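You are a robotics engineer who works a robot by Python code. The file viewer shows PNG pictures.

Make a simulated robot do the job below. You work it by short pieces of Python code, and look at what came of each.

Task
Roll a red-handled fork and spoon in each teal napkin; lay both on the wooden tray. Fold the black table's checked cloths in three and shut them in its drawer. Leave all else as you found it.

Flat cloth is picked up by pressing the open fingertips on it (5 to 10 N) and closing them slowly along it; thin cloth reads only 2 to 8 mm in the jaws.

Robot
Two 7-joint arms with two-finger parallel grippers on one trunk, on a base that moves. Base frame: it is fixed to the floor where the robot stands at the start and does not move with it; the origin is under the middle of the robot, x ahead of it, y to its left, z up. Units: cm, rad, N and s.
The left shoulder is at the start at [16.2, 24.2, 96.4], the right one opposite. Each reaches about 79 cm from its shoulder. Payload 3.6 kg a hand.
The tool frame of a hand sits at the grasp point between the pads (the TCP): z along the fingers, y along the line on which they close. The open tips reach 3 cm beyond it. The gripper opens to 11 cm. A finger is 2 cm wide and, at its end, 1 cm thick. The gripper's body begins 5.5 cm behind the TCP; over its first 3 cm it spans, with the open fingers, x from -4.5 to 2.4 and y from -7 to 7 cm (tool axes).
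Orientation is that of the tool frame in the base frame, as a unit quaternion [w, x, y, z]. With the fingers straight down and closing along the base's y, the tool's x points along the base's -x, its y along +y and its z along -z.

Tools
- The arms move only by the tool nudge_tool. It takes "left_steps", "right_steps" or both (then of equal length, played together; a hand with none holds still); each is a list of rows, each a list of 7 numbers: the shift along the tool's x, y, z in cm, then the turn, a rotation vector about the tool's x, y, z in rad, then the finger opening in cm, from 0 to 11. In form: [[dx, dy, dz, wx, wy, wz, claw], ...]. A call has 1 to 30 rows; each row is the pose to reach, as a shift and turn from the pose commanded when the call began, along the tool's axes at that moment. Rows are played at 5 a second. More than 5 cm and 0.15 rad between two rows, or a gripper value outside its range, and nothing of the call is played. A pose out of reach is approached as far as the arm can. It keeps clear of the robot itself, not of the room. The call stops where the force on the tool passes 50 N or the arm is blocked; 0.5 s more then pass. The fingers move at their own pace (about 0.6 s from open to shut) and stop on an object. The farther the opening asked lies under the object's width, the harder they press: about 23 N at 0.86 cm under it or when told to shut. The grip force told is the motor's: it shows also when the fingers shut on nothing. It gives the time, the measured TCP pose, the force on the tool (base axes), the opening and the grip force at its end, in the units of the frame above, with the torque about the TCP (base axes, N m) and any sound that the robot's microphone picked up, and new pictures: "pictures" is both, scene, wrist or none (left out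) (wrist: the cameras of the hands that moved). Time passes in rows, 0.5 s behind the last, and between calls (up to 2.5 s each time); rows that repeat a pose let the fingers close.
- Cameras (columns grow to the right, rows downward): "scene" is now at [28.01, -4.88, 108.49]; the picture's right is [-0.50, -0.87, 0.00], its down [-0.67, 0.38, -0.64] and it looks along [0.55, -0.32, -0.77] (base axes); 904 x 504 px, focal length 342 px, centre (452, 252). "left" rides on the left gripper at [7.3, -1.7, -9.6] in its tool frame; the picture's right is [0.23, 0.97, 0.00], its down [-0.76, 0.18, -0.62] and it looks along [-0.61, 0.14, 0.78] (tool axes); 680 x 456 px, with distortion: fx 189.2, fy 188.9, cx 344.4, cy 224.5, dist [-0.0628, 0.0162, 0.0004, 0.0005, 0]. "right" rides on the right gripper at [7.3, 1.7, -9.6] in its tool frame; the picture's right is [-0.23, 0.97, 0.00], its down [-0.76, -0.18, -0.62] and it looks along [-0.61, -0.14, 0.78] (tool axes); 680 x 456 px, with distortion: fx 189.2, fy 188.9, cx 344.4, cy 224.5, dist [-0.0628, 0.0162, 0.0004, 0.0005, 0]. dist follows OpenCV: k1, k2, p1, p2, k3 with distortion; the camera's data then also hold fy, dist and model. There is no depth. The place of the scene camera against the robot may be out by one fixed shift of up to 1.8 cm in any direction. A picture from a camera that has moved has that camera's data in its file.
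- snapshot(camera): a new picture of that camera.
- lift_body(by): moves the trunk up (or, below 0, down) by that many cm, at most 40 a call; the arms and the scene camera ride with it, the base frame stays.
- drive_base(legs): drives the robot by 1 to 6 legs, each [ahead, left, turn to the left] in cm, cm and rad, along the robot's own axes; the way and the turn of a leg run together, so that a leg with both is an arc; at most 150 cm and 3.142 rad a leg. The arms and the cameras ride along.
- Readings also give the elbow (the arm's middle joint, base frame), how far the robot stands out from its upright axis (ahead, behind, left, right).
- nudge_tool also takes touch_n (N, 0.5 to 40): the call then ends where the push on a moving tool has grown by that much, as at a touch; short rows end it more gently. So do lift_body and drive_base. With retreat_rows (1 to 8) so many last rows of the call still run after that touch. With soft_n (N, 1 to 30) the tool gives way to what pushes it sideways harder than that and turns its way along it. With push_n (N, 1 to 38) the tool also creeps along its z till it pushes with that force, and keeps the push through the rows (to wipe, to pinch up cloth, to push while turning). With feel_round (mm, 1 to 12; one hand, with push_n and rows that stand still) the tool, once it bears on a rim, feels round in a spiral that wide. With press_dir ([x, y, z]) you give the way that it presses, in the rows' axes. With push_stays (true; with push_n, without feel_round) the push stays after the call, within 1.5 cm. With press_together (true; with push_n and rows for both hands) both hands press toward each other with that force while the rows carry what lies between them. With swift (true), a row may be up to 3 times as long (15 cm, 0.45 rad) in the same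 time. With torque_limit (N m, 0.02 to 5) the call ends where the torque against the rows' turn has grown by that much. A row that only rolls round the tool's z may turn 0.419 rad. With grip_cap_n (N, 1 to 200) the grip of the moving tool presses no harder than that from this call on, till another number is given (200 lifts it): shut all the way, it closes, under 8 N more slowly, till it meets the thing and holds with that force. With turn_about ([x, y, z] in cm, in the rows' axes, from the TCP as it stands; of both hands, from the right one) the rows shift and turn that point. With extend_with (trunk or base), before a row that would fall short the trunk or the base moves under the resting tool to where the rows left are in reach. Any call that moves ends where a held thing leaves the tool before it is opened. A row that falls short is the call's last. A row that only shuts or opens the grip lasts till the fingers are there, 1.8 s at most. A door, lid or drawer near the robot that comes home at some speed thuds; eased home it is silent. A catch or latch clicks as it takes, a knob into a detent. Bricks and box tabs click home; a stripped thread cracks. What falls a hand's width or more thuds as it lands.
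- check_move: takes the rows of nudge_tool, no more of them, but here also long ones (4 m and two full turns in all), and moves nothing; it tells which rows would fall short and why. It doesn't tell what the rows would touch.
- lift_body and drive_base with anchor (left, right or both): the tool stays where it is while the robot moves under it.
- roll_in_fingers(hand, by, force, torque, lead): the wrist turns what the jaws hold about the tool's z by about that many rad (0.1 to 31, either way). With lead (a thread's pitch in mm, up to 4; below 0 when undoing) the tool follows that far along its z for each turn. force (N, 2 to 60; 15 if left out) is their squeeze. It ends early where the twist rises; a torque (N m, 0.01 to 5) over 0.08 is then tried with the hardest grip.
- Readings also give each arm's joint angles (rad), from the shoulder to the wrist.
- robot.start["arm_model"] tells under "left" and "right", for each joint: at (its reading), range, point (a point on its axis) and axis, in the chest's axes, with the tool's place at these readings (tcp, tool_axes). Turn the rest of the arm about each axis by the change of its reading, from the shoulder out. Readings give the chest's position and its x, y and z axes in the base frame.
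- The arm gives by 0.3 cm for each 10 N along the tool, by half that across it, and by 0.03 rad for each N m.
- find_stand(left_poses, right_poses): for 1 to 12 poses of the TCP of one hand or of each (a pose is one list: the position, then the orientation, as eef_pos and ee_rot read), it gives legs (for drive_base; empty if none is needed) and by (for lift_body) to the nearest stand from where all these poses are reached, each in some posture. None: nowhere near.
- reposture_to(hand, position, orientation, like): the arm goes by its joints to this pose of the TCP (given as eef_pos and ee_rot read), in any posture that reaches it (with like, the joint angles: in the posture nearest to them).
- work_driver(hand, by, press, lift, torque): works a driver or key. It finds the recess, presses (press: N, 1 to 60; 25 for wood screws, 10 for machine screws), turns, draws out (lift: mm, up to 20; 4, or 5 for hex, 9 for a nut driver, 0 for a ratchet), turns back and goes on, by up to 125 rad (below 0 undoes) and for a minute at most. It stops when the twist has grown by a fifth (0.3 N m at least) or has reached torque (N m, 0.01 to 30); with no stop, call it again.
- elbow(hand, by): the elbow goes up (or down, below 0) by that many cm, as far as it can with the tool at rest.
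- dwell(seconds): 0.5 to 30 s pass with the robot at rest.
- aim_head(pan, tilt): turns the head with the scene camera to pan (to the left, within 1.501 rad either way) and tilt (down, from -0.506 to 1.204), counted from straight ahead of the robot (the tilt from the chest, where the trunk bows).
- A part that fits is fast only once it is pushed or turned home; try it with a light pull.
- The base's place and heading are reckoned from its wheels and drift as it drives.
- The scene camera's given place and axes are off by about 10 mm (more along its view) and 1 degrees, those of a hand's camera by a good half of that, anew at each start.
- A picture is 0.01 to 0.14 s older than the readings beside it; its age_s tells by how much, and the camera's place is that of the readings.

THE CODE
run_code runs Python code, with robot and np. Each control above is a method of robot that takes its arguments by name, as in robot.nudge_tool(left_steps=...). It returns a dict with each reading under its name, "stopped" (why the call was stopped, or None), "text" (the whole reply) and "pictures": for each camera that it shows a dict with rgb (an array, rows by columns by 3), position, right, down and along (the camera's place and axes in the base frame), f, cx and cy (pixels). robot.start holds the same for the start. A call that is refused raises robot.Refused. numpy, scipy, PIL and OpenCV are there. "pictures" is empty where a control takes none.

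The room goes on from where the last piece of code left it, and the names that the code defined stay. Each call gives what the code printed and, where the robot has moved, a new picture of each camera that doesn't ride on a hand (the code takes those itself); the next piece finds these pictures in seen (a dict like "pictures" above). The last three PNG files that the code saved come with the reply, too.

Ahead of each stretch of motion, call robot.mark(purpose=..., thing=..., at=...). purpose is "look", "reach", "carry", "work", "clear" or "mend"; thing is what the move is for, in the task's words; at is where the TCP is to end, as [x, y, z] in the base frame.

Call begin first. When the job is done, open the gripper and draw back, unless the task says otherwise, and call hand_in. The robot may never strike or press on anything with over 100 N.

Request:
begin()

```text
The code runs in /workdir/runs/start0.
clock: 0.0
left_eef_pos: [34.54, -1.93, 88.78]
left_ee_rot: [0.001, 0.002, 1.0, 0.003]
left_force: [0.0, 0.0, 0.0]
left_torque: [0.0, 0.0, 0.0]
left_gripper_width: 11.0
left_finger_force: 0.1
left_joint angles: [2.496, 0.126, -1.538, 2.142, 2.56, -1.663, 2.477]
left_elbow: [43.4, 25.21, 111.89]
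right_eef_pos: [28.89, -57.65, 83.53]
right_ee_rot: [-0.003, -0.001, 1.0, -0.002]
right_force: [0.0, 0.0, 0.0]
right_torque: [0.0, 0.0, 0.0]
right_gripper_width: 11.0
right_finger_force: 0.0
right_joint angles: [2.002, 0.246, 1.372, 2.046, 0.717, 2.145, 0.093]
right_elbow: [45.72, -34.5, 97.6]
trunk travel left (down, up): [-8.5, 67.8]
robot x, y, heading: [0.25, 0.13, 0.002]
stands out: [52.0, 27.0, 32.0, 64.0]
chest position: [14.44, -0.02, 97.15]
chest axes: [[0.9169, 0.0001, -0.3992], [0.0, 1.0, 0.0002], [0.3992, -0.0002, 0.9169]]
head pan, tilt: [-0.52, 0.88]
at 0 s; pictures: scene
```

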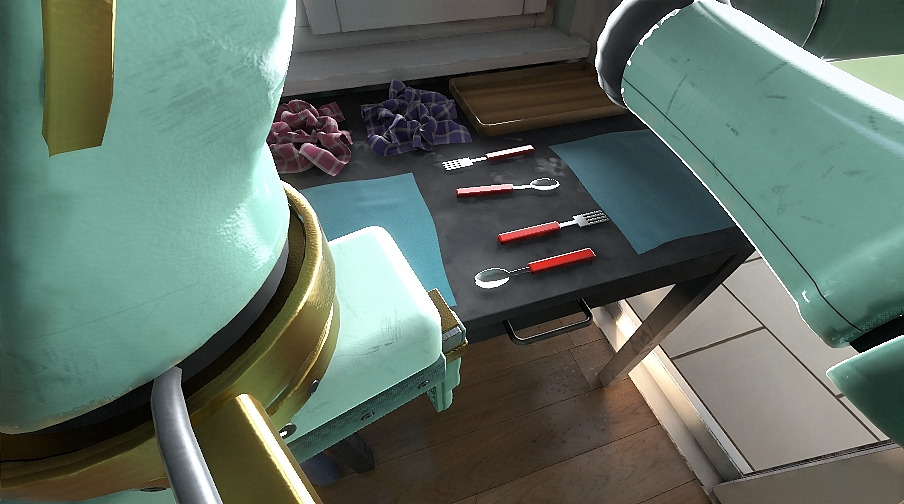

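```python
from PIL import Image
import json
print({k:(v if k not in('pictures',) else list(v.keys())) for k,v in robot.start.items() if k!='text'})
def save(p,name,scale=1):
    im=Image.fromarray(p['rgb'].astype('uint8'))
    if scale!=1: im=im.resize((int(im.width*scale),int(im.height*scale)),Image.LANCZOS)
    im.save(name)
for c in ['scene','left','right']:
    r=robot.snapshot(camera=c)
    p=r['pictures'][c]
    print(c,{k:v for k,v in p.items() if k!='rgb'})
    save(p,c+'.png',2 if c=='scene' else 1.5)
```

```text
{'stopped': None, 'clock': 0.0, 'left_eef_pos': [34.54, -1.93, 88.78], 'left_ee_rot': [0.001, 0.002, 1.0, 0.003], 'left_force': [0.0, 0.0, 0.0], 'left_torque': [0.0, 0.0, 0.0], 'left_gripper_width': 11.0, 'left_finger_force': 0.1, 'left_joint angles': [2.496, 0.126, -1.538, 2.142, 2.56, -1.663, 2.477], 'left_elbow': [43.4, 25.21, 111.89], 'right_eef_pos': [28.89, -57.65, 83.53], 'right_ee_rot': [-0.003, -0.001, 1.0, -0.002], 'right_force': [0.0, 0.0, 0.0], 'right_torque': [0.0, 0.0, 0.0], 'right_gripper_width': 11.0, 'right_finger_force': 0.0, 'right_joint angles': [2.002, 0.246, 1.372, 2.046, 0.717, 2.145, 0.093], 'right_elbow': [45.72, -34.5, 97.6], 'trunk travel left (down, up)': [-8.5, 67.8], 'robot x, y, heading': [0.25, 0.13, 0.002], 'stands out': [52.0, 27.0, 32.0, 64.0], 'chest position': [14.44, -0.02, 97.15], 'chest axes': [[0.9169, 0.0001, -0.3992], [0.0, 1.0, 0.0002], [0.3992, -0.0002, 0.9169]], 'head pan, tilt': [-0.52, 0.88], 'pictures': ['scene', 'right', 'left'], 'arm_model': {'left': {'at': [2.49634, 0.12531, -1.53781, 2.14239, 2.56092, -1.6626, 2.47592], 'range': [[-1.15192, 2.96706], [-0.40143, 2.56563], [-2.56563, 2.56563], [0.03491, 2.51327], [-2.86234, 2.86234], [-2.86234, 2.86234], [-3.00197, 3.00197]], 'point': [[1.92, 17.39, 0.0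], [1.92, 24.19, 0.0], [7.5, 25.36, 7.42], [20.66, 25.2, 25.1], [19.61, 15.63, 24.21], [14.1, -2.02, 17.78], [16.3, -1.99, 12.74]], 'axis': [[-0.0001, -1.0, 0.0002], [-0.7994, 0.0002, 0.6008], [-0.5961, -0.1251, -0.7931], [0.8014, -0.0328, -0.5972], [0.2815, 0.9017, 0.3282], [-0.6901, 0.6796, 0.2488], [-0.4013, -0.0069, 0.9159]], 'slides': [False, False, False, False, False, False, False], 'tcp': [21.72, -1.89, 0.38], 'tool_axes': [[-0.9159, 0.0037, -0.4013], [0.0006, 1.0, 0.0078], [0.4013, 0.0069, -0.9159]]}, 'right': {'at': [2.00154, 0.24574, 1.37113, 2.04622, 0.7182, 2.14588, 0.0932], 'range': [[-1.15192, 2.96706], [-0.40143, 2.56563], [-2.56563, 2.56563], [0.03491, 2.51327], [-2.86234, 2.86234], [-2.86234, 2.86234], [-3.00197, 3.00197]], 'point': [[1.92, -17.35, 0.01], [1.92, -24.15, 0.01], [10.17, -26.43, 3.81], [28.53, -34.52, 12.9], [24.25, -43.18, 13.01], [11.13, -57.55, 10.78], [13.31, -57.57, 5.73]], 'axis': [[-0.0001, -1.0, 0.0002], [0.4182, -0.0002, -0.9083], [0.881, -0.2433, 0.4057], [0.3661, -0.1926, -0.9104], [-0.6697, -0.7338, -0.114], [0.2719, -0.8638, -0.4242], [0.3956, -0.0035, -0.9184]], 'slides': [False, False, False, False, False, False, False], 'tcp': [18.65, -57.62, -6.67], 'tool_axes': [[-0.9184, -0.0015, -0.3956], [0.0, 1.0, -0.0038], [0.3956, -0.0035, -0.9184]]}}}
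scene {'position': array([ 28.01,  -4.88, 108.49]), 'right': array([-4.967e-01, -8.679e-01,  2.000e-04]), 'down': array([-0.6688,  0.3826, -0.6375]), 'along': array([ 0.5532, -0.3168, -0.7705]), 'f': 341.9, 'cx': 452.0, 'cy': 252.0, 'age_s': 0.054}
left {'position': array([27.32, -3.68, 98.37]), 'right': array([-0.2233,  0.9748,  0.0054]), 'down': array([0.761 , 0.1709, 0.6258]), 'along': array([ 0.6091,  0.1438, -0.7799]), 'f': 189.2, 'cx': 344.4, 'cy': 224.5, 'fy': 188.9, 'dist': array([-0.0628,  0.0162,  0.0004,  0.0005,  0.    ]), 'model': 'radial', 'age_s': 0.052}
right {'position': array([ 21.67, -55.93,  93.06]), 'right': array([ 0.2259,  0.9741, -0.0054]), 'down': array([ 0.7644, -0.1739,  0.6208]), 'along': array([ 0.6038, -0.1445, -0.784 ]), 'f': 189.2, 'cx': 344.4, 'cy': 224.5, 'fy': 188.9, 'dist': array([-0.0628,  0.0162,  0.0004,  0.0005,  0.    ]), 'model': 'radial', 'age_s': 0.03}
at 0 s; pictures: scene.png, left.png, right.png
```

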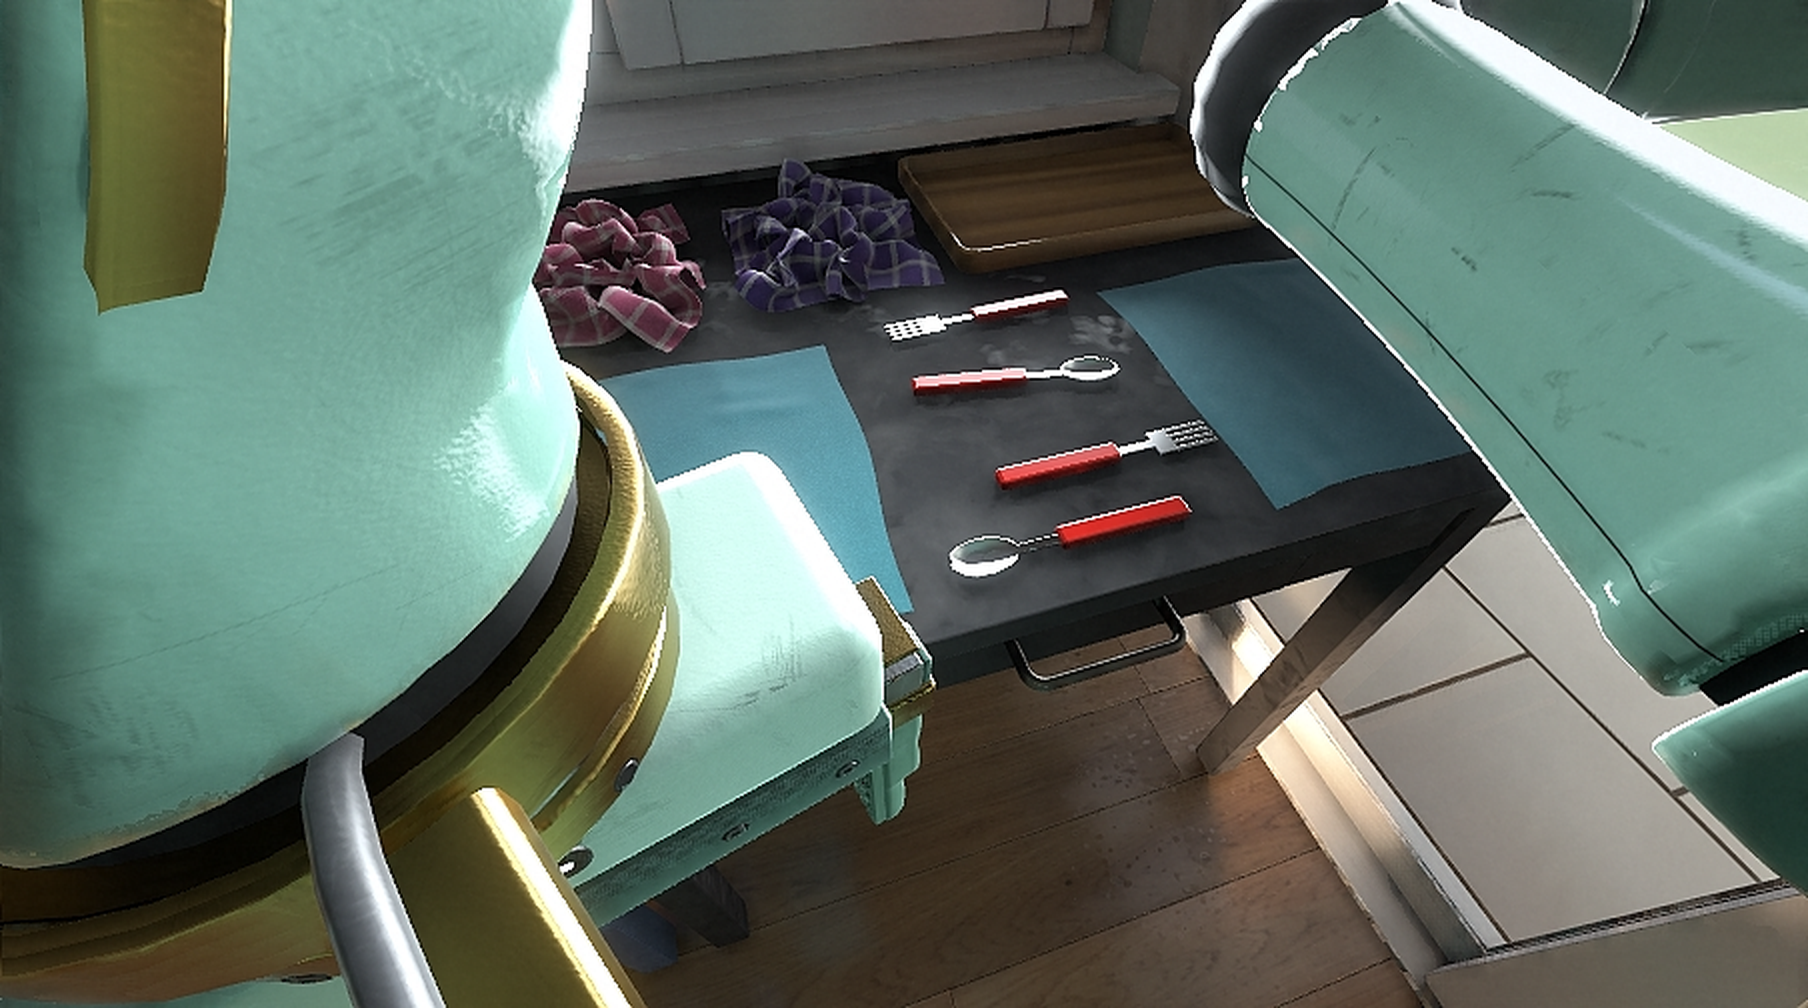

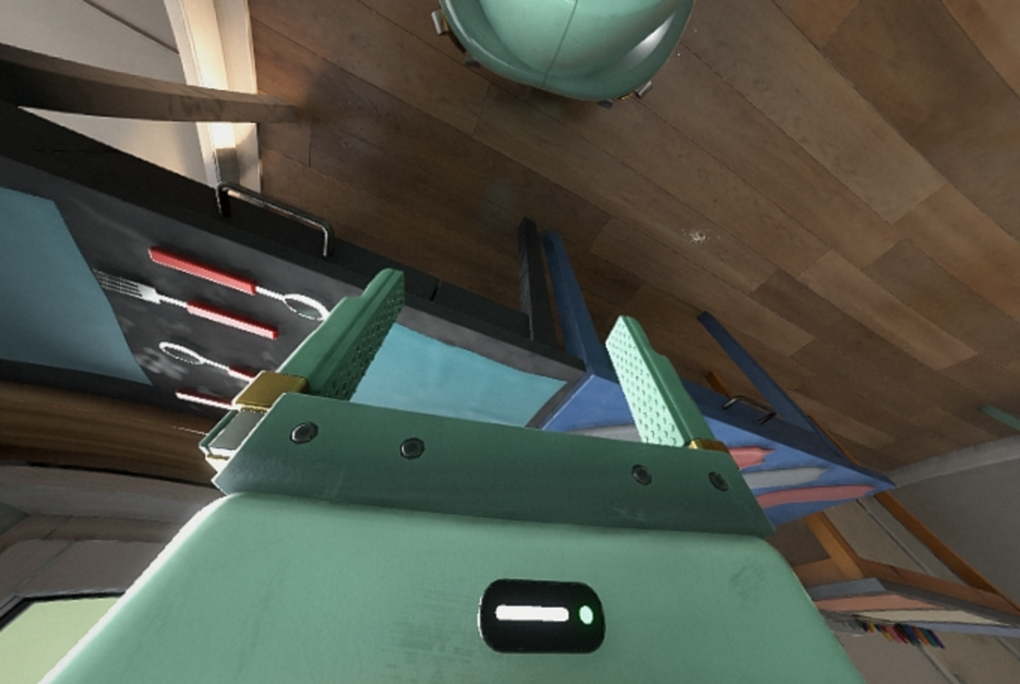

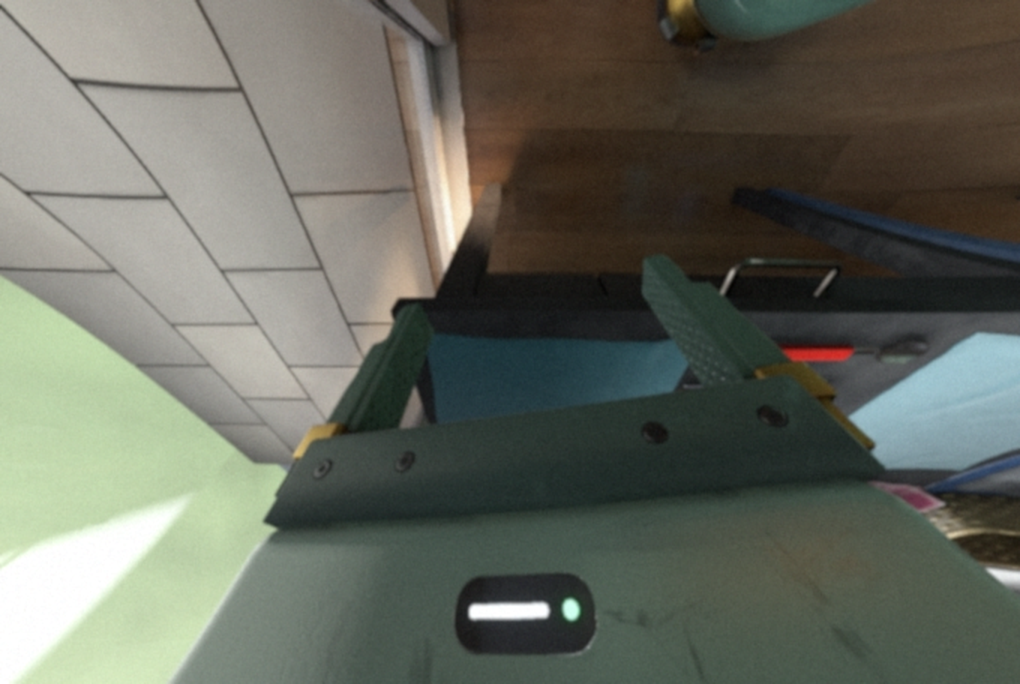

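```python
import cv2
from scipy.spatial.transform import Rotation as Rot
from PIL import ImageDraw
def K(p): return np.array([[p['f'],0,p['cx']],[0,p.get('fy',p['f']),p['cy']],[0,0,1.]])
def RC(p): return np.stack([p['right'],p['down'],p['along']],1)
def ray(p,u,v):
    if 'dist' in p:
        n=cv2.undistortPointsIter(np.array([[[u,v]]],float),K(p),np.array(p['dist']),None,None,(cv2.TERM_CRITERIA_COUNT|cv2.TERM_CRITERIA_EPS,100,1e-9))[0,0]
    else: n=np.array([(u-p['cx'])/p['f'],(v-p['cy'])/p['f']])
    d=RC(p)@np.array([n[0],n[1],1.]); return np.array(p['position'],float),d/np.linalg.norm(d)
def onz(p,u,v,z):
    o,d=ray(p,u,v); return o+d*(z-o[2])/d[2]
def proj(p,P):
    P=np.atleast_2d(np.array(P,float)); c=(P-p['position'])@RC(p)
    x=c[:,0]/c[:,2]; y=c[:,1]/c[:,2]
    if 'dist' in p:
        k1,k2,p1,p2,k3=p['dist']; r2=x*x+y*y; g=1+k1*r2+k2*r2*r2+k3*r2**3
        x,y=x*g+2*p1*x*y+p2*(r2+2*x*x), y*g+p1*(r2+2*y*y)+2*p2*x*y
    uv=np.stack([x*p['f']+p['cx'],y*p.get('fy',p['f'])+p['cy']],1)
    uv[c[:,2]<=0.1]=-1e4
    return uv
def tri(obs):
    A=np.zeros((3,3));b=np.zeros(3);rs=[]
    for p,u,v in obs:
        o,d=ray(p,u,v);M=np.eye(3)-np.outer(d,d);A+=M;b+=M@o;rs.append((o,M))
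    X=np.linalg.solve(A,b); return X,[round(float(np.linalg.norm(M@(X-o))),2) for o,M in rs]
def crop(p,box,name,s=4,gamma=1.0,step=20):
    a=p['rgb'].astype(float)/255
    a=(a**gamma*255).clip(0,255).astype('uint8')
    im=Image.fromarray(a).crop(box); im=im.resize((int(im.width*s),int(im.height*s)),Image.BICUBIC)
    d=ImageDraw.Draw(im)
    for u in range((box[0]//step+1)*step,box[2],step):
        x=(u-box[0]+.5)*s; d.line([x,0,x,8],fill='yellow'); d.text((x+2,8),str(u),fill='yellow')
    for v in range((box[1]//step+1)*step,box[3],step):
        y=(v-box[1]+.5)*s; d.line([0,y,8,y],fill='yellow'); d.text((10,y-5),str(v),fill='yellow')
    im.save(name); return im
P0={c:robot.snapshot(camera=c)['pictures'][c] for c in ['scene','left','right']}
crop(P0['scene'],(420,120,780,400),'a.png',4,0.7)
crop(P0['left'],(0,90,420,300),'b.png',4,0.7)
crop(P0['right'],(250,140,680,300),'c.png',4,0.7)
np.set_printoptions(precision=2,suppress=True,linewidth=160)
```

```text
at 0 s; pictures: a.png, b.png, c.png
```

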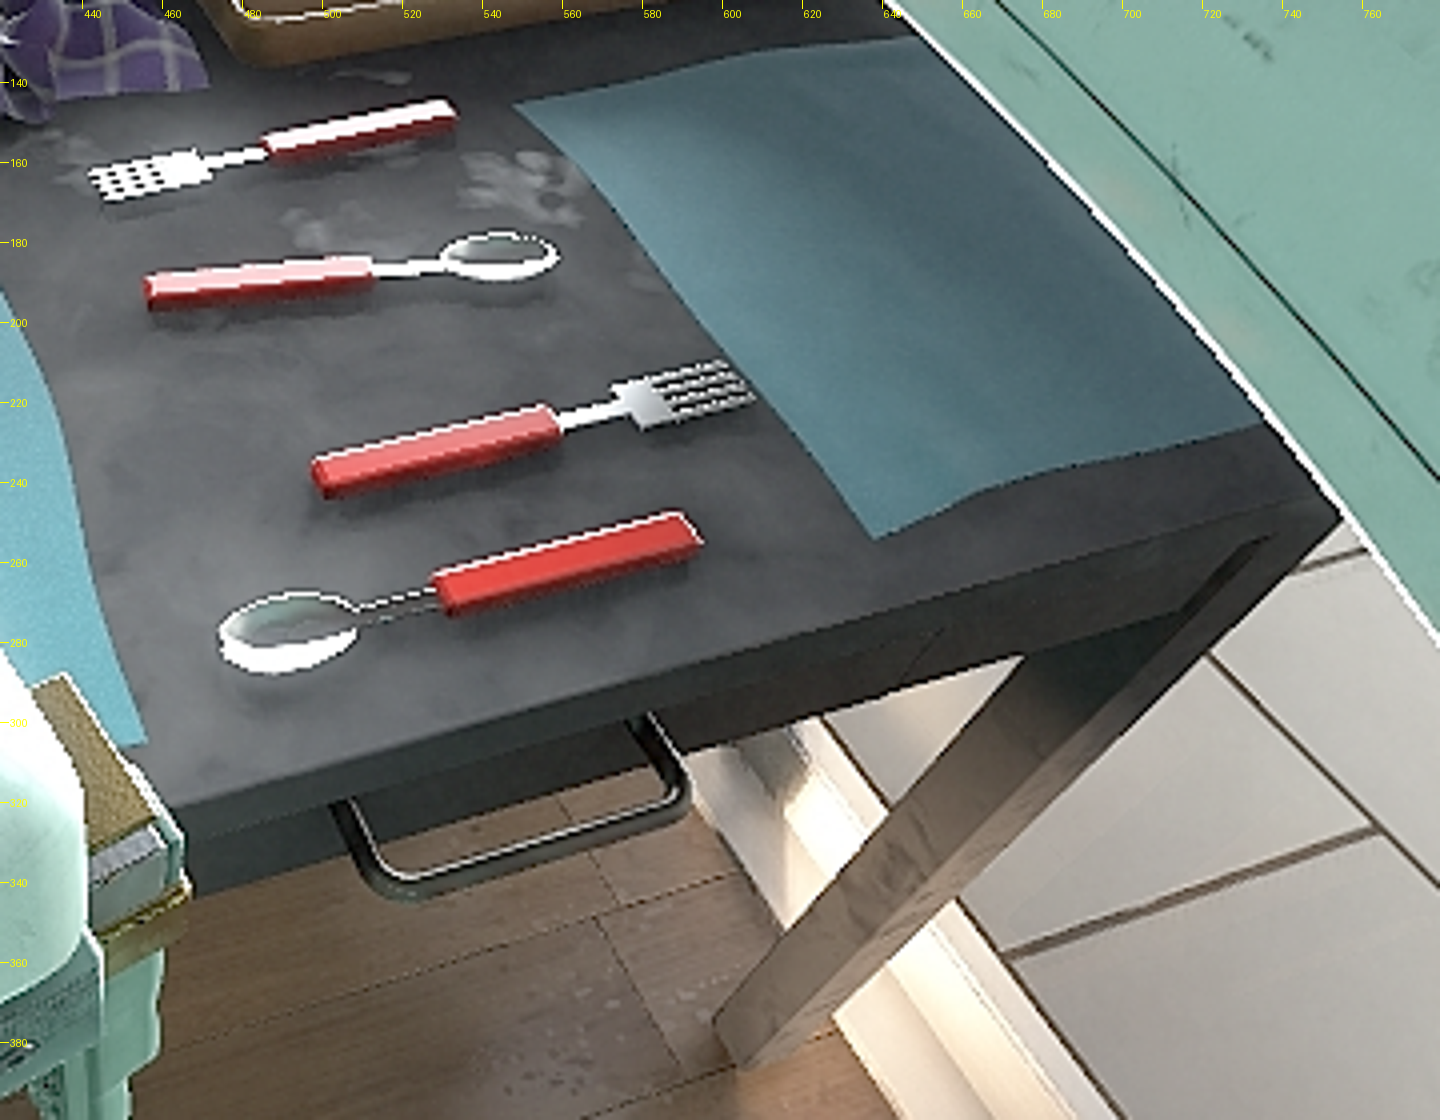

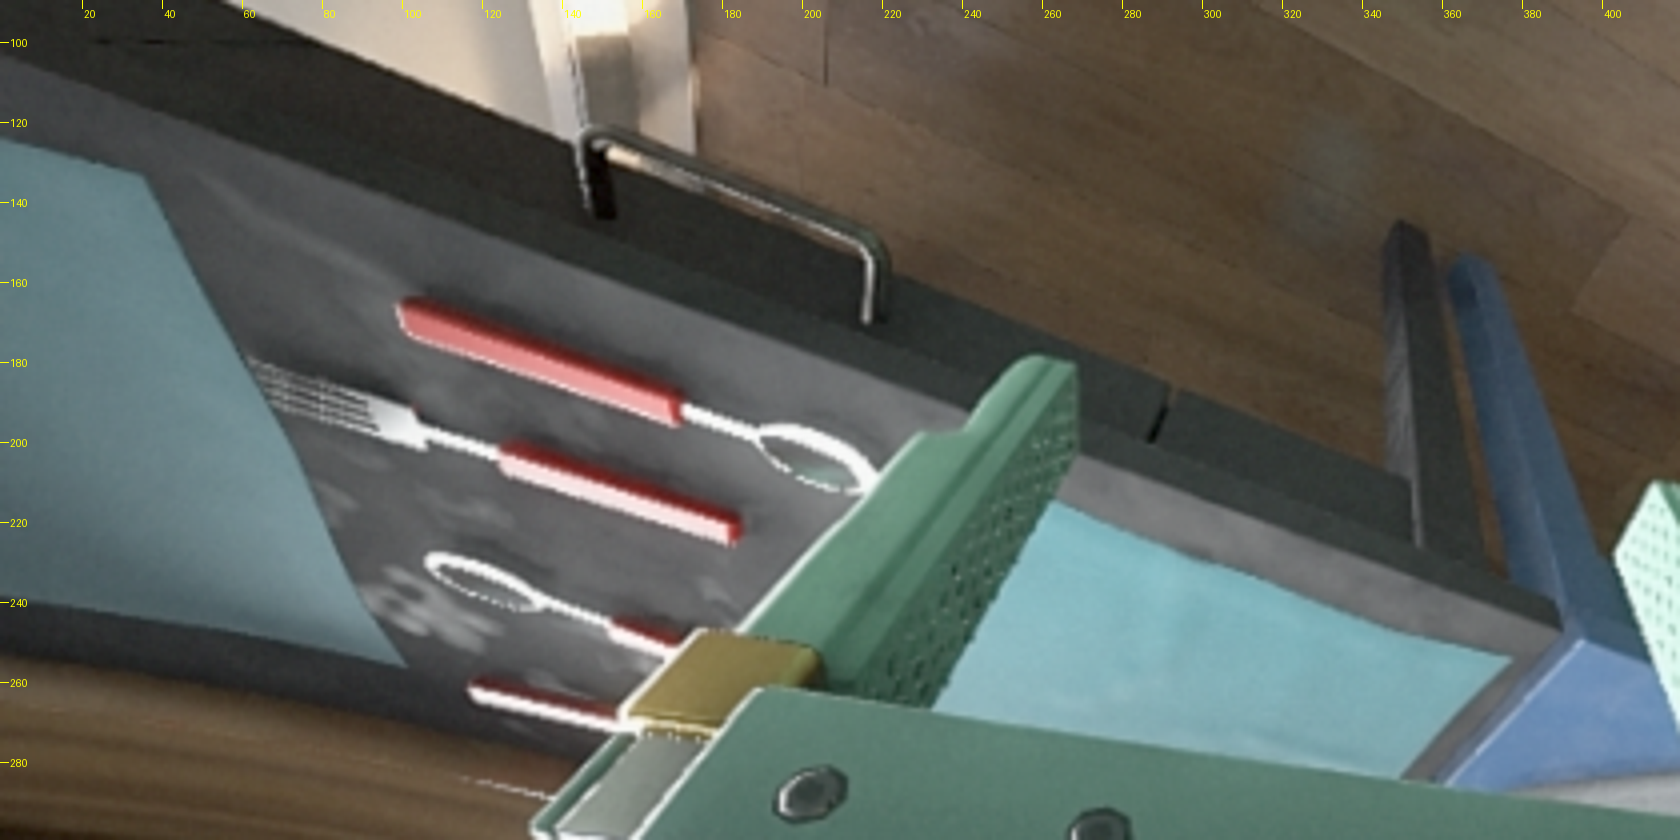

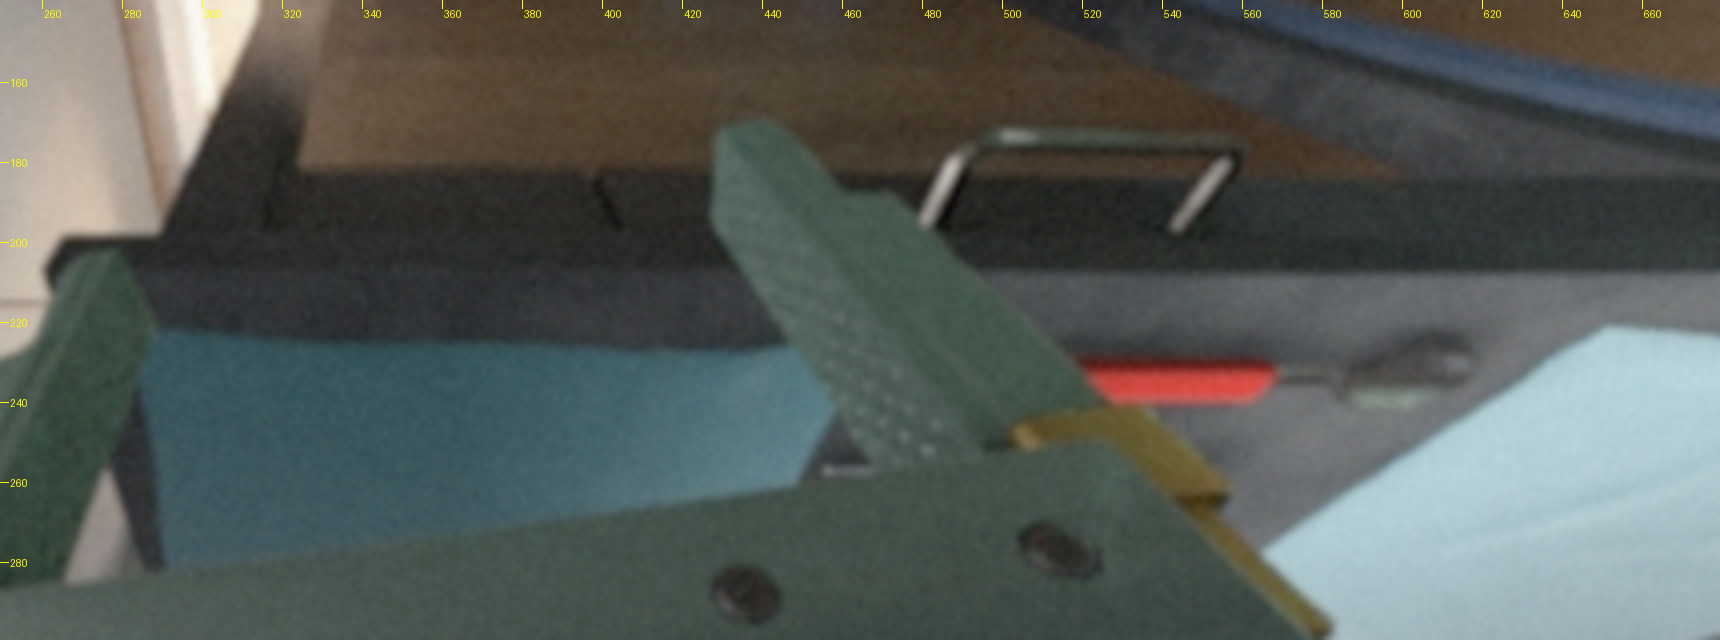

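```python
S,L,R=P0['scene'],P0['left'],P0['right']
print('Lnap near right',tri([(S,456,305.5),(R,651,220.5)]))
print('Rnap near left',tri([(S,638,254),(L,35.5,132.8)]))
print('Rnap far left',tri([(S,547.5,145),(L,101,256)]))
print('spoon neck',tri([(S,529,266),(L,169,192),(R,568,235)]))
print('handle L',tri([(S,517,340),(L,218,151),(R,557,177)]))
print('handle R',tri([(S,589,319),(L,146,123),(R,493,175)]))
print('leg foot',onz(S,606,386,0),onz(L,350,145,0), onz(L,366,154,0))
def topdown(p,z,xr=(15,115),yr=(-85,45),s=10,name=None,gamma=0.7,grid=10,T=None):
    xs=np.arange(xr[1],xr[0],-1/s); ys=np.arange(yr[1],yr[0],-1/s)
    X,Y=np.meshgrid(xs,ys,indexing='ij')
    P=np.stack([X.ravel(),Y.ravel(),np.full(X.size,z)],1)
    if T is not None: P=T(P)
    uv=proj(p,P).astype('float32')
    a=((p['rgb'].astype(float)/255)**gamma*255).astype('uint8')
    o=cv2.remap(a,uv[:,0].reshape(X.shape),uv[:,1].reshape(X.shape),cv2.INTER_CUBIC)
    im=Image.fromarray(o); d=ImageDraw.Draw(im,'RGBA')
    if grid:
      for x in np.arange(np.ceil(xr[0]/grid)*grid,xr[1],grid):
        v=(xr[1]-x)*s; d.line([0,v,im.width,v],fill=(255,255,0,60)); d.text((2,v),'%g'%x,fill='yellow')
      for y in np.arange(np.ceil(yr[0]/grid)*grid,yr[1],grid):
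        u=(yr[1]-y)*s; d.line([u,0,u,im.height],fill=(255,255,0,60)); d.text((u+2,2),'%g'%y,fill='yellow')
    if name: im.save(name)
    return im
```

```text
Lnap near right (array([ 46.92, -16.24,  71.77]), [0.21, 0.21])
Rnap near left (array([ 41.29, -41.5 ,  72.33]), [0.27, 0.27])
Rnap far left (array([ 66.46, -46.89,  73.22]), [0.11, 0.11])
spoon neck (array([ 46.7 , -27.27,  72.82]), [0.17, 0.18, 0.04])
handle L (array([ 42.1 , -23.42,  63.86]), [0.42, 0.42, 0.06])
handle R (array([ 39.49, -34.6 ,  63.91]), [0.45, 0.57, 0.16])
leg foot [ 35.17 -64.19   0.  ] [53.51  5.74  0.  ] [56.06 14.89  0.  ]
at 0 s; pictures: none, as the robot has not moved
```

```python
topdown(S,72,name='a.png',xr=(25,110),yr=(-90,40))
topdown(L,72,name='b.png',xr=(25,110),yr=(-90,60),s=8)
topdown(R,72,name='c.png',xr=(15,110),yr=(-110,40),s=8)
```

```text
at 0 s; pictures: a.png, b.png, c.png
```

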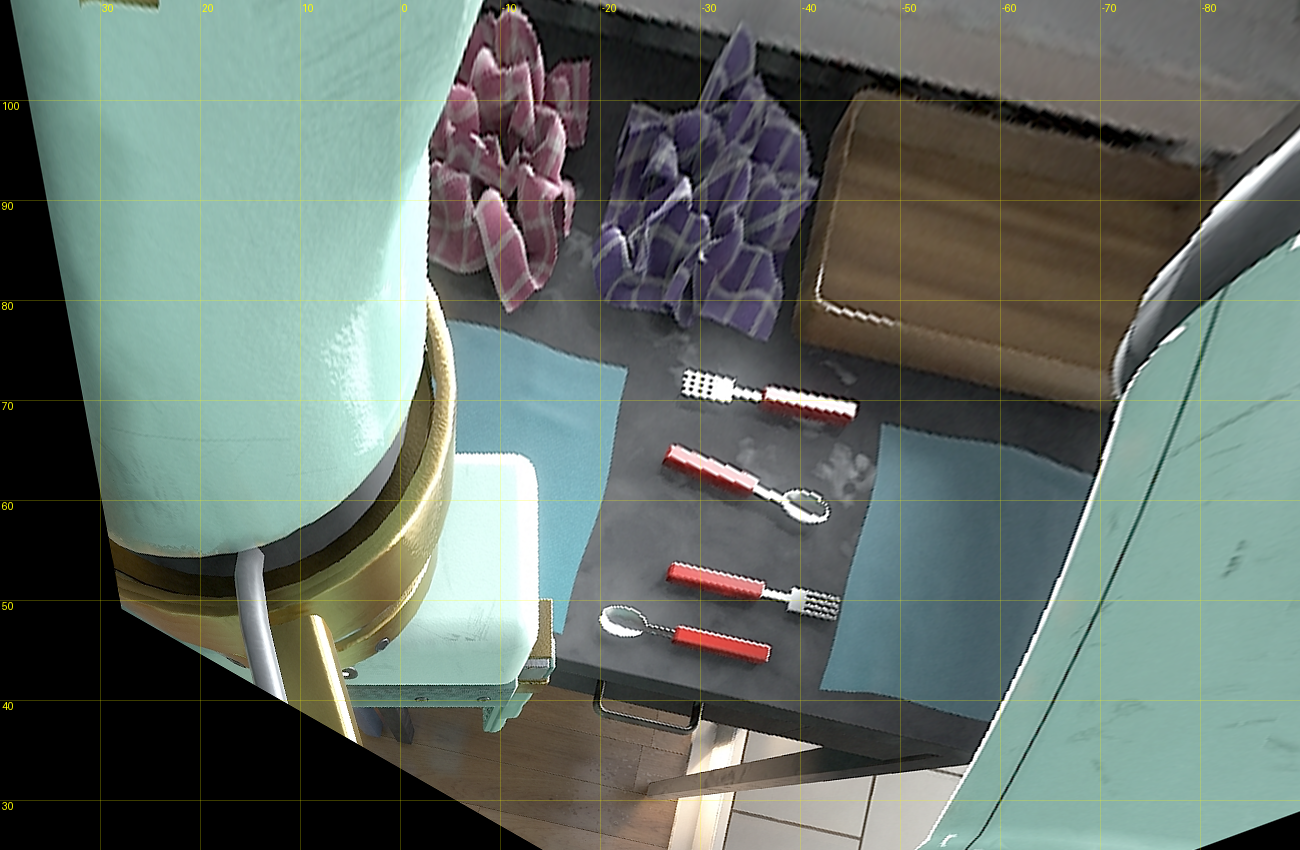

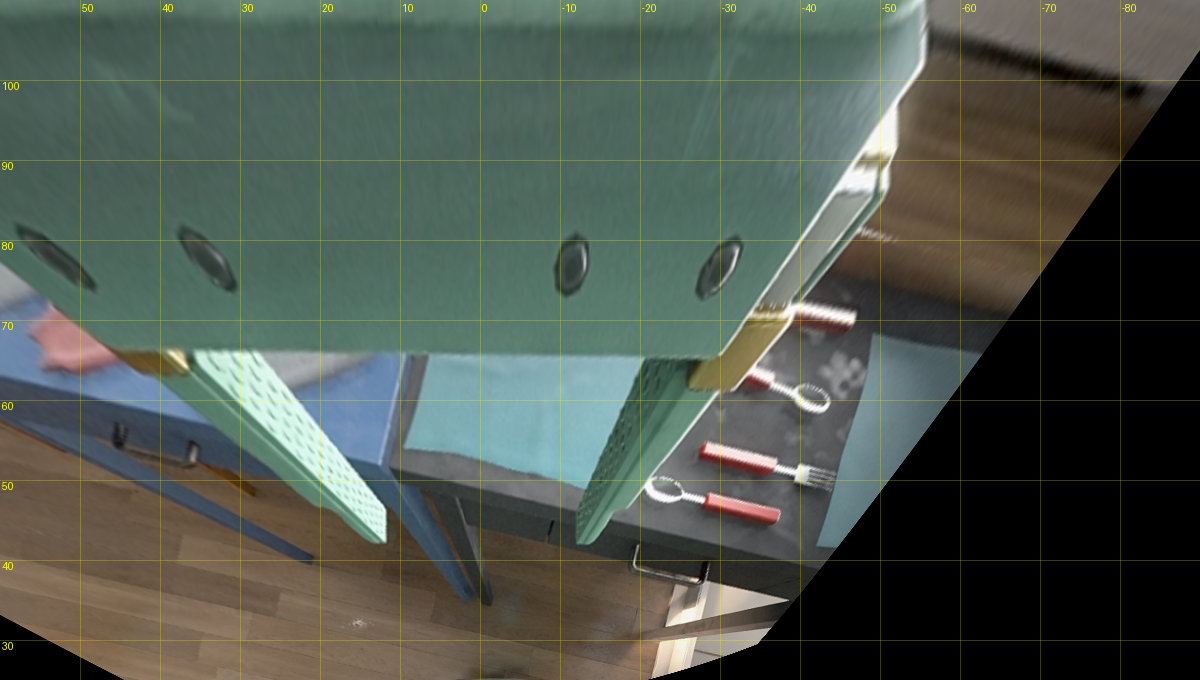

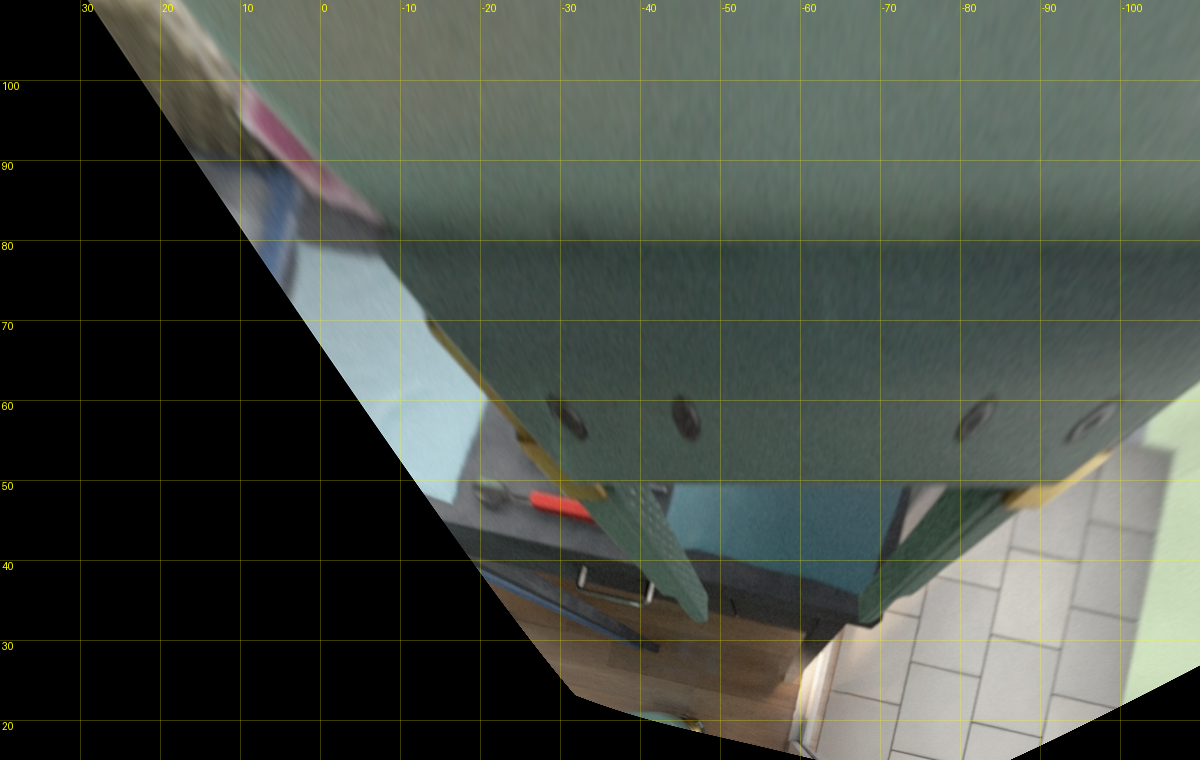

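```python
topdown(R,0,name='a.png',xr=(-60,110),yr=(-150,60),s=5)
topdown(L,0,name='b.png',xr=(-60,110),yr=(-110,130),s=5)
topdown(S,0,name='c.png',xr=(-30,110),yr=(-150,40),s=5)
AM=robot.start['arm_model']
def fk_chest(h,q,all=False):
    m=AM[h]; Rm=np.eye(3); t=np.zeros(3); pts=[];axs=[]
    for i in range(7):
        a=np.array(m['axis'][i]);a/=np.linalg.norm(a);p=np.array(m['point'][i])
        pts.append(Rm@p+t);axs.append(Rm@a)
        Ri=Rot.from_rotvec(a*(q[i]-m['at'][i])).as_matrix()
        t=t+Rm@(p-Ri@p); Rm=Rm@Ri
    P=Rm@np.array(m['tcp'])+t; O=Rm@np.array(m['tool_axes']).T
    return (P,O,np.array(pts),np.array(axs)) if all else (P,O)
st=robot.start
C=np.array(st['chest axes']).T; c0=np.array(st['chest position'])
for h in ['left','right']:
    P,O,pts,axs=fk_chest(h,st[h+'_joint angles'],True)
    print(C@P+c0,'\n',C@O); print((C@pts.T).T+c0)
    P,O,pts,axs=fk_chest(h,np.zeros(7),True); print('zero',P,'\n',O,'\n',pts,'\n',axs)
```

```text
[34.55 -1.91 88.83] 
 [[-1.    0.    0.  ]
 [ 0.    1.    0.01]
 [-0.    0.01 -1.  ]]
[[ 16.2   17.37  96.39]
 [ 16.2   24.17  96.39]
 [ 24.28  25.35 100.96]
 [ 43.41  25.2  111.91]
 [ 42.1   15.63 111.52]
 [ 34.5   -2.03 107.83]
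 [ 34.51  -2.   102.33]]
zero [  1.98  24.18 -78.99] 
 [[-1.  0.  0.]
 [ 0.  1. -0.]
 [-0. -0. -1.]] 
 [[  1.92  17.39   0.  ]
 [  1.92  24.19  -0.  ]
 [  1.93  24.19  -9.36]
 [  4.86  24.19 -31.2 ]
 [  1.95  24.18 -40.42]
 [  1.95  24.18 -60.  ]
 [  1.97  24.18 -65.5 ]] 
 [[-0.   -1.    0.  ]
 [ 1.   -0.    0.  ]
 [-0.    0.    1.  ]
 [-0.   -1.    0.  ]
 [-0.    0.    1.  ]
 [-0.   -0.87  0.5 ]
 [-0.    0.    1.  ]]
[ 28.85 -57.62  83.56] 
 [[-1. -0. -0.]
 [-0.  1. -0.]
 [ 0. -0. -1.]]
[[ 16.2  -17.37  96.39]
 [ 16.2  -24.17  96.39]
 [ 25.29 -26.45  96.58]
 [ 45.75 -34.55  97.59]
 [ 41.86 -43.21  99.39]
 [ 28.94 -57.58 102.56]
 [ 28.92 -57.59  97.06]]
zero [  1.98 -24.17 -78.98] 
 [[-1. -0.  0.]
 [-0.  1. -0.]
 [-0. -0. -1.]] 
 [[  1.92 -17.35   0.01]
 [  1.92 -24.15   0.01]
 [  1.93 -24.15  -9.35]
 [  4.86 -24.16 -31.18]
 [  1.95 -24.16 -40.39]
 [  1.97 -24.16 -59.98]
 [  1.97 -24.16 -65.48]] 
 [[-0.   -1.    0.  ]
 [-1.    0.   -0.  ]
 [ 0.   -0.   -1.  ]
 [-0.   -1.    0.  ]
 [ 0.   -0.   -1.  ]
 [ 0.   -0.87 -0.5 ]
 [ 0.   -0.   -1.  ]]
at 0 s; pictures: a.png, b.png, c.png
```

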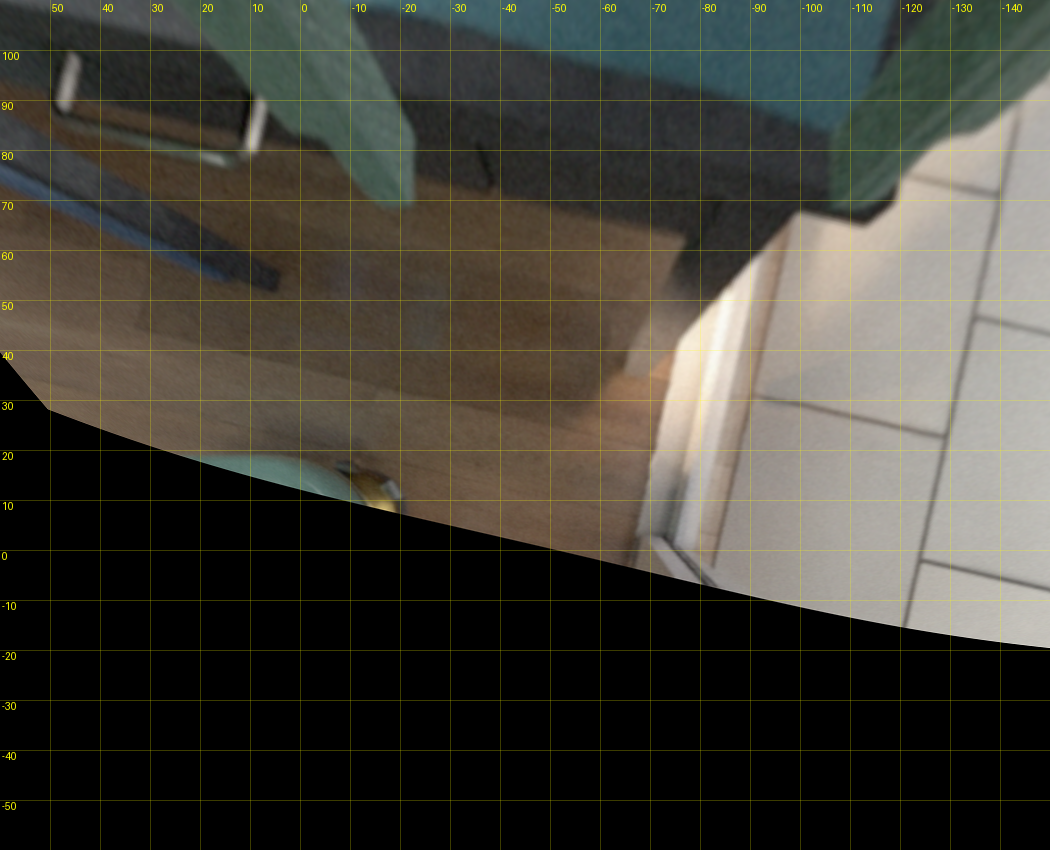

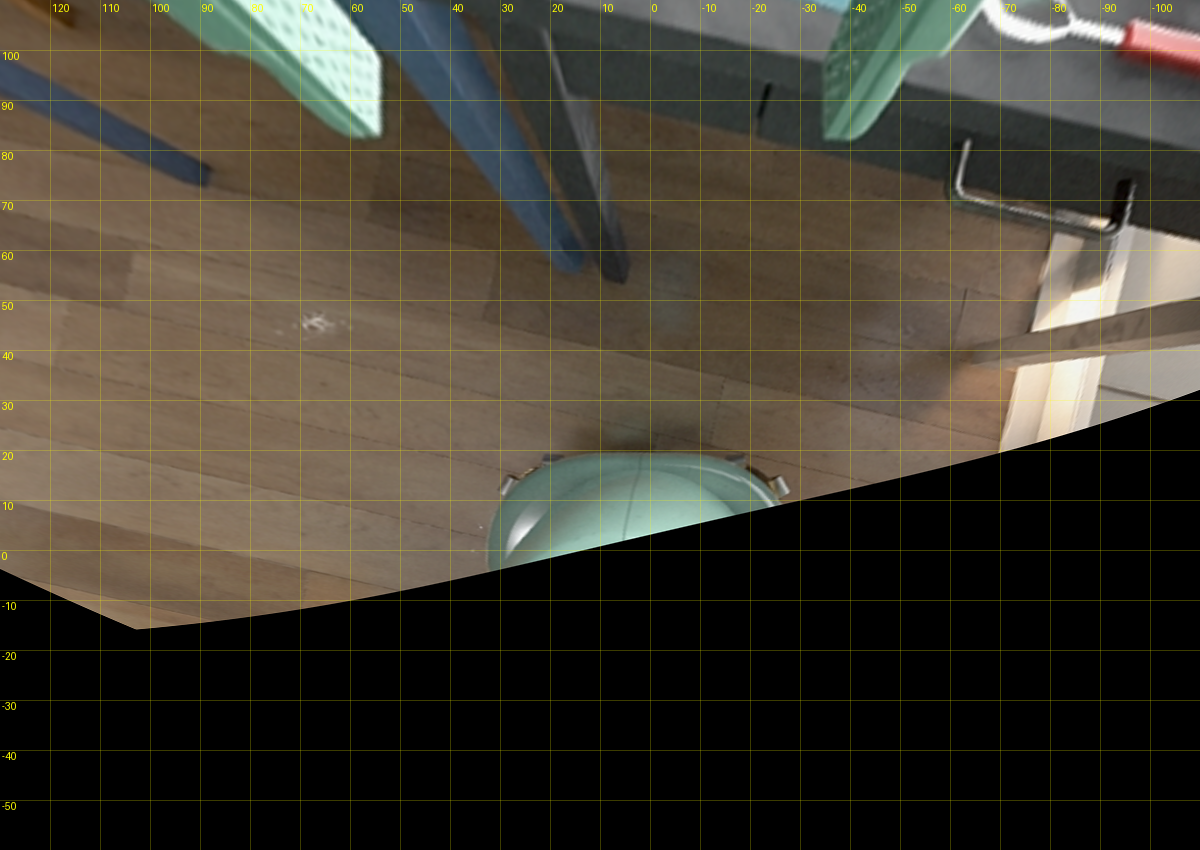

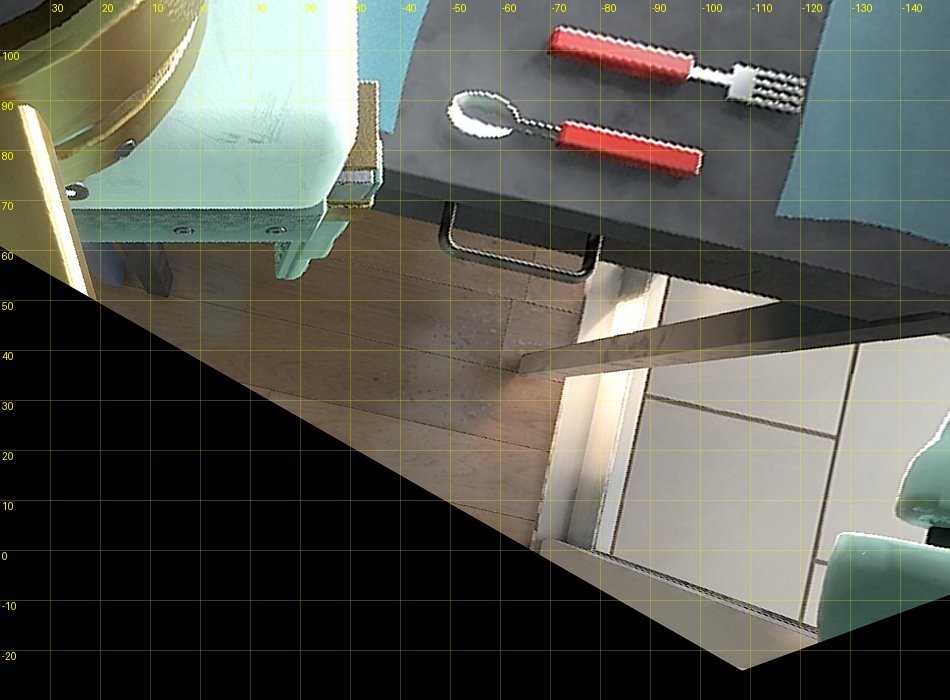

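```python
TH=-0.236; F0=np.array([41.4,-29.5,0.]); ZT=72.0
def Rz(a): return Rot.from_rotvec([0,0,a]).as_matrix()
def B(p): # table frame (u depth, v left, h above top) -> base
    p=np.array(p,float); return p@Rz(TH).T+F0+np.array([0,0,ZT])
def Tb(P): return (np.array(P,float)-F0-np.array([0,0,ZT]))@Rz(TH)
R0=np.diag([-1.,1,-1])
def ori(yaw=0,pu=0,pv=0):
    # fingers down, yaw about vertical; pu>0: tips lean toward +u; pv>0: tips lean toward +v (table frame), degrees
    return Rz(TH)@Rot.from_rotvec(np.radians([pv,-pu,0])).as_matrix()@Rz(np.radians(yaw))@R0
def q2R(q): return Rot.from_quat([q[1],q[2],q[3],q[0]]).as_matrix()
def R2q(Rm): q=Rot.from_matrix(Rm).as_quat(); return [float(q[3]),float(q[0]),float(q[1]),float(q[2])]
ST=dict(robot.start); PIC={}
def upd(r,show=True):
    ST.update({k:v for k,v in r.items() if k not in('pictures','text')})
    if isinstance(r.get('pictures'),dict): PIC.update(r['pictures'])
    if show: status(r)
    return r
def status(r=None):
    r=r or ST
    print('t',r.get('clock'),'stopped:',r.get('stopped'))
    for h in['left','right']:
        if h+'_eef_pos' not in r: continue
        Rm=Rz(TH).T@q2R(r[h+'_ee_rot']); 
        print(' ',h[0],'tcp',Tb(r[h+'_eef_pos']),'tip',Tb(np.array(r[h+'_eef_pos'])+3*q2R(r[h+'_ee_rot'])[:,2]),'z',Rm[:,2],'x',Rm[:,0],'F',np.array(r[h+'_force'])@Rz(TH),'w',r[h+'_gripper_width'],'gf',r[h+'_finger_force'],'elb',Tb(r[h+'_elbow']),'q',np.array(r[h+'_joint angles']))
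    known=set(robot.start.keys())|{'text'}
    ex={k:v for k,v in r.items() if k not in known}
    if ex: print('  extra',ex)
def body():
    x,y,h=ST['robot x, y, heading']; print('base uv',Tb([x,y,ZT])[:2],'rel heading',h-TH,'chest',Tb(ST['chest position']),'axes',ST['chest axes'],'travel',ST['trunk travel left (down, up)'],'out',ST['stands out'],'head',ST['head pan, tilt'])
robot.mark(purpose='look',thing='black table',at=[34.5,-1.9,103.8])
r=upd(robot.lift_body(by=15)); body(); print(r['text'])
```

```text
t 2.4 stopped: None
  l tcp [-12.99  25.22  31.71] tip [-13.    25.24  28.71] z [-0.    0.01 -1.  ] x [-0.97 -0.23  0.  ] F [ 0.37  0.19 -0.2 ] w 11.0 gf 0.2 elb [-20.16  51.7   59.49] q [ 2.49  0.13 -1.83  1.98  2.61 -1.44  2.04]
  r tcp [ -5.47 -30.34  26.41] tip [ -5.48 -30.36  23.41] z [-0.   -0.01 -1.  ] x [-0.97 -0.23  0.01] F [-0.05 -0.22  0.1 ] w 11.0 gf 0.2 elb [-0.84 -2.46 38.7 ] q [1.73 0.15 1.35 1.93 0.73 2.26 0.25]
base uv [-46.93  19.19] rel heading 0.238 chest [-39.65  20.8   40.21] axes [[0.9772, 0.0001, -0.2124], [0.0, 1.0, 0.0002], [0.2124, -0.0002, 0.9772]] travel [-23.5, 52.8] out [47.0, 27.0, 32.0, 64.0] head [-0.52, 0.88]
clock: 2.4
left_eef_pos: [34.67, -1.94, 103.71]
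left_ee_rot: [-0.001, 0.001, 1.0, 0.004]
left_force: [0.4, 0.1, -0.2]
left_torque: [-0.01, 0.05, -0.01]
left_gripper_width: 11.0
left_finger_force: 0.2
left_joint angles: [2.487, 0.133, -1.829, 1.979, 2.608, -1.438, 2.044]
left_elbow: [33.89, 25.48, 131.49]
right_eef_pos: [28.99, -57.72, 98.41]
right_ee_rot: [-0.003, 0.0, 1.0, -0.002]
right_force: [-0.1, -0.2, 0.1]
right_torque: [0.03, -0.03, 0.0]
right_gripper_width: 11.0
right_finger_force: 0.2
right_joint angles: [1.726, 0.152, 1.351, 1.927, 0.726, 2.262, 0.25]
right_elbow: [40.01, -31.7, 110.7]
trunk travel left (down, up): [-23.5, 52.8]
robot x, y, heading: [0.26, 0.13, 0.002]
stands out: [47.0, 27.0, 32.0, 64.0]
chest position: [7.71, -0.01, 112.21]
chest axes: [[0.9772, 0.0001, -0.2124], [0.0, 1.0, 0.0002], [0.2124, -0.0002, 0.9772]]
head pan, tilt: [-0.52, 0.88]
at 2 s; pictures: scene
```

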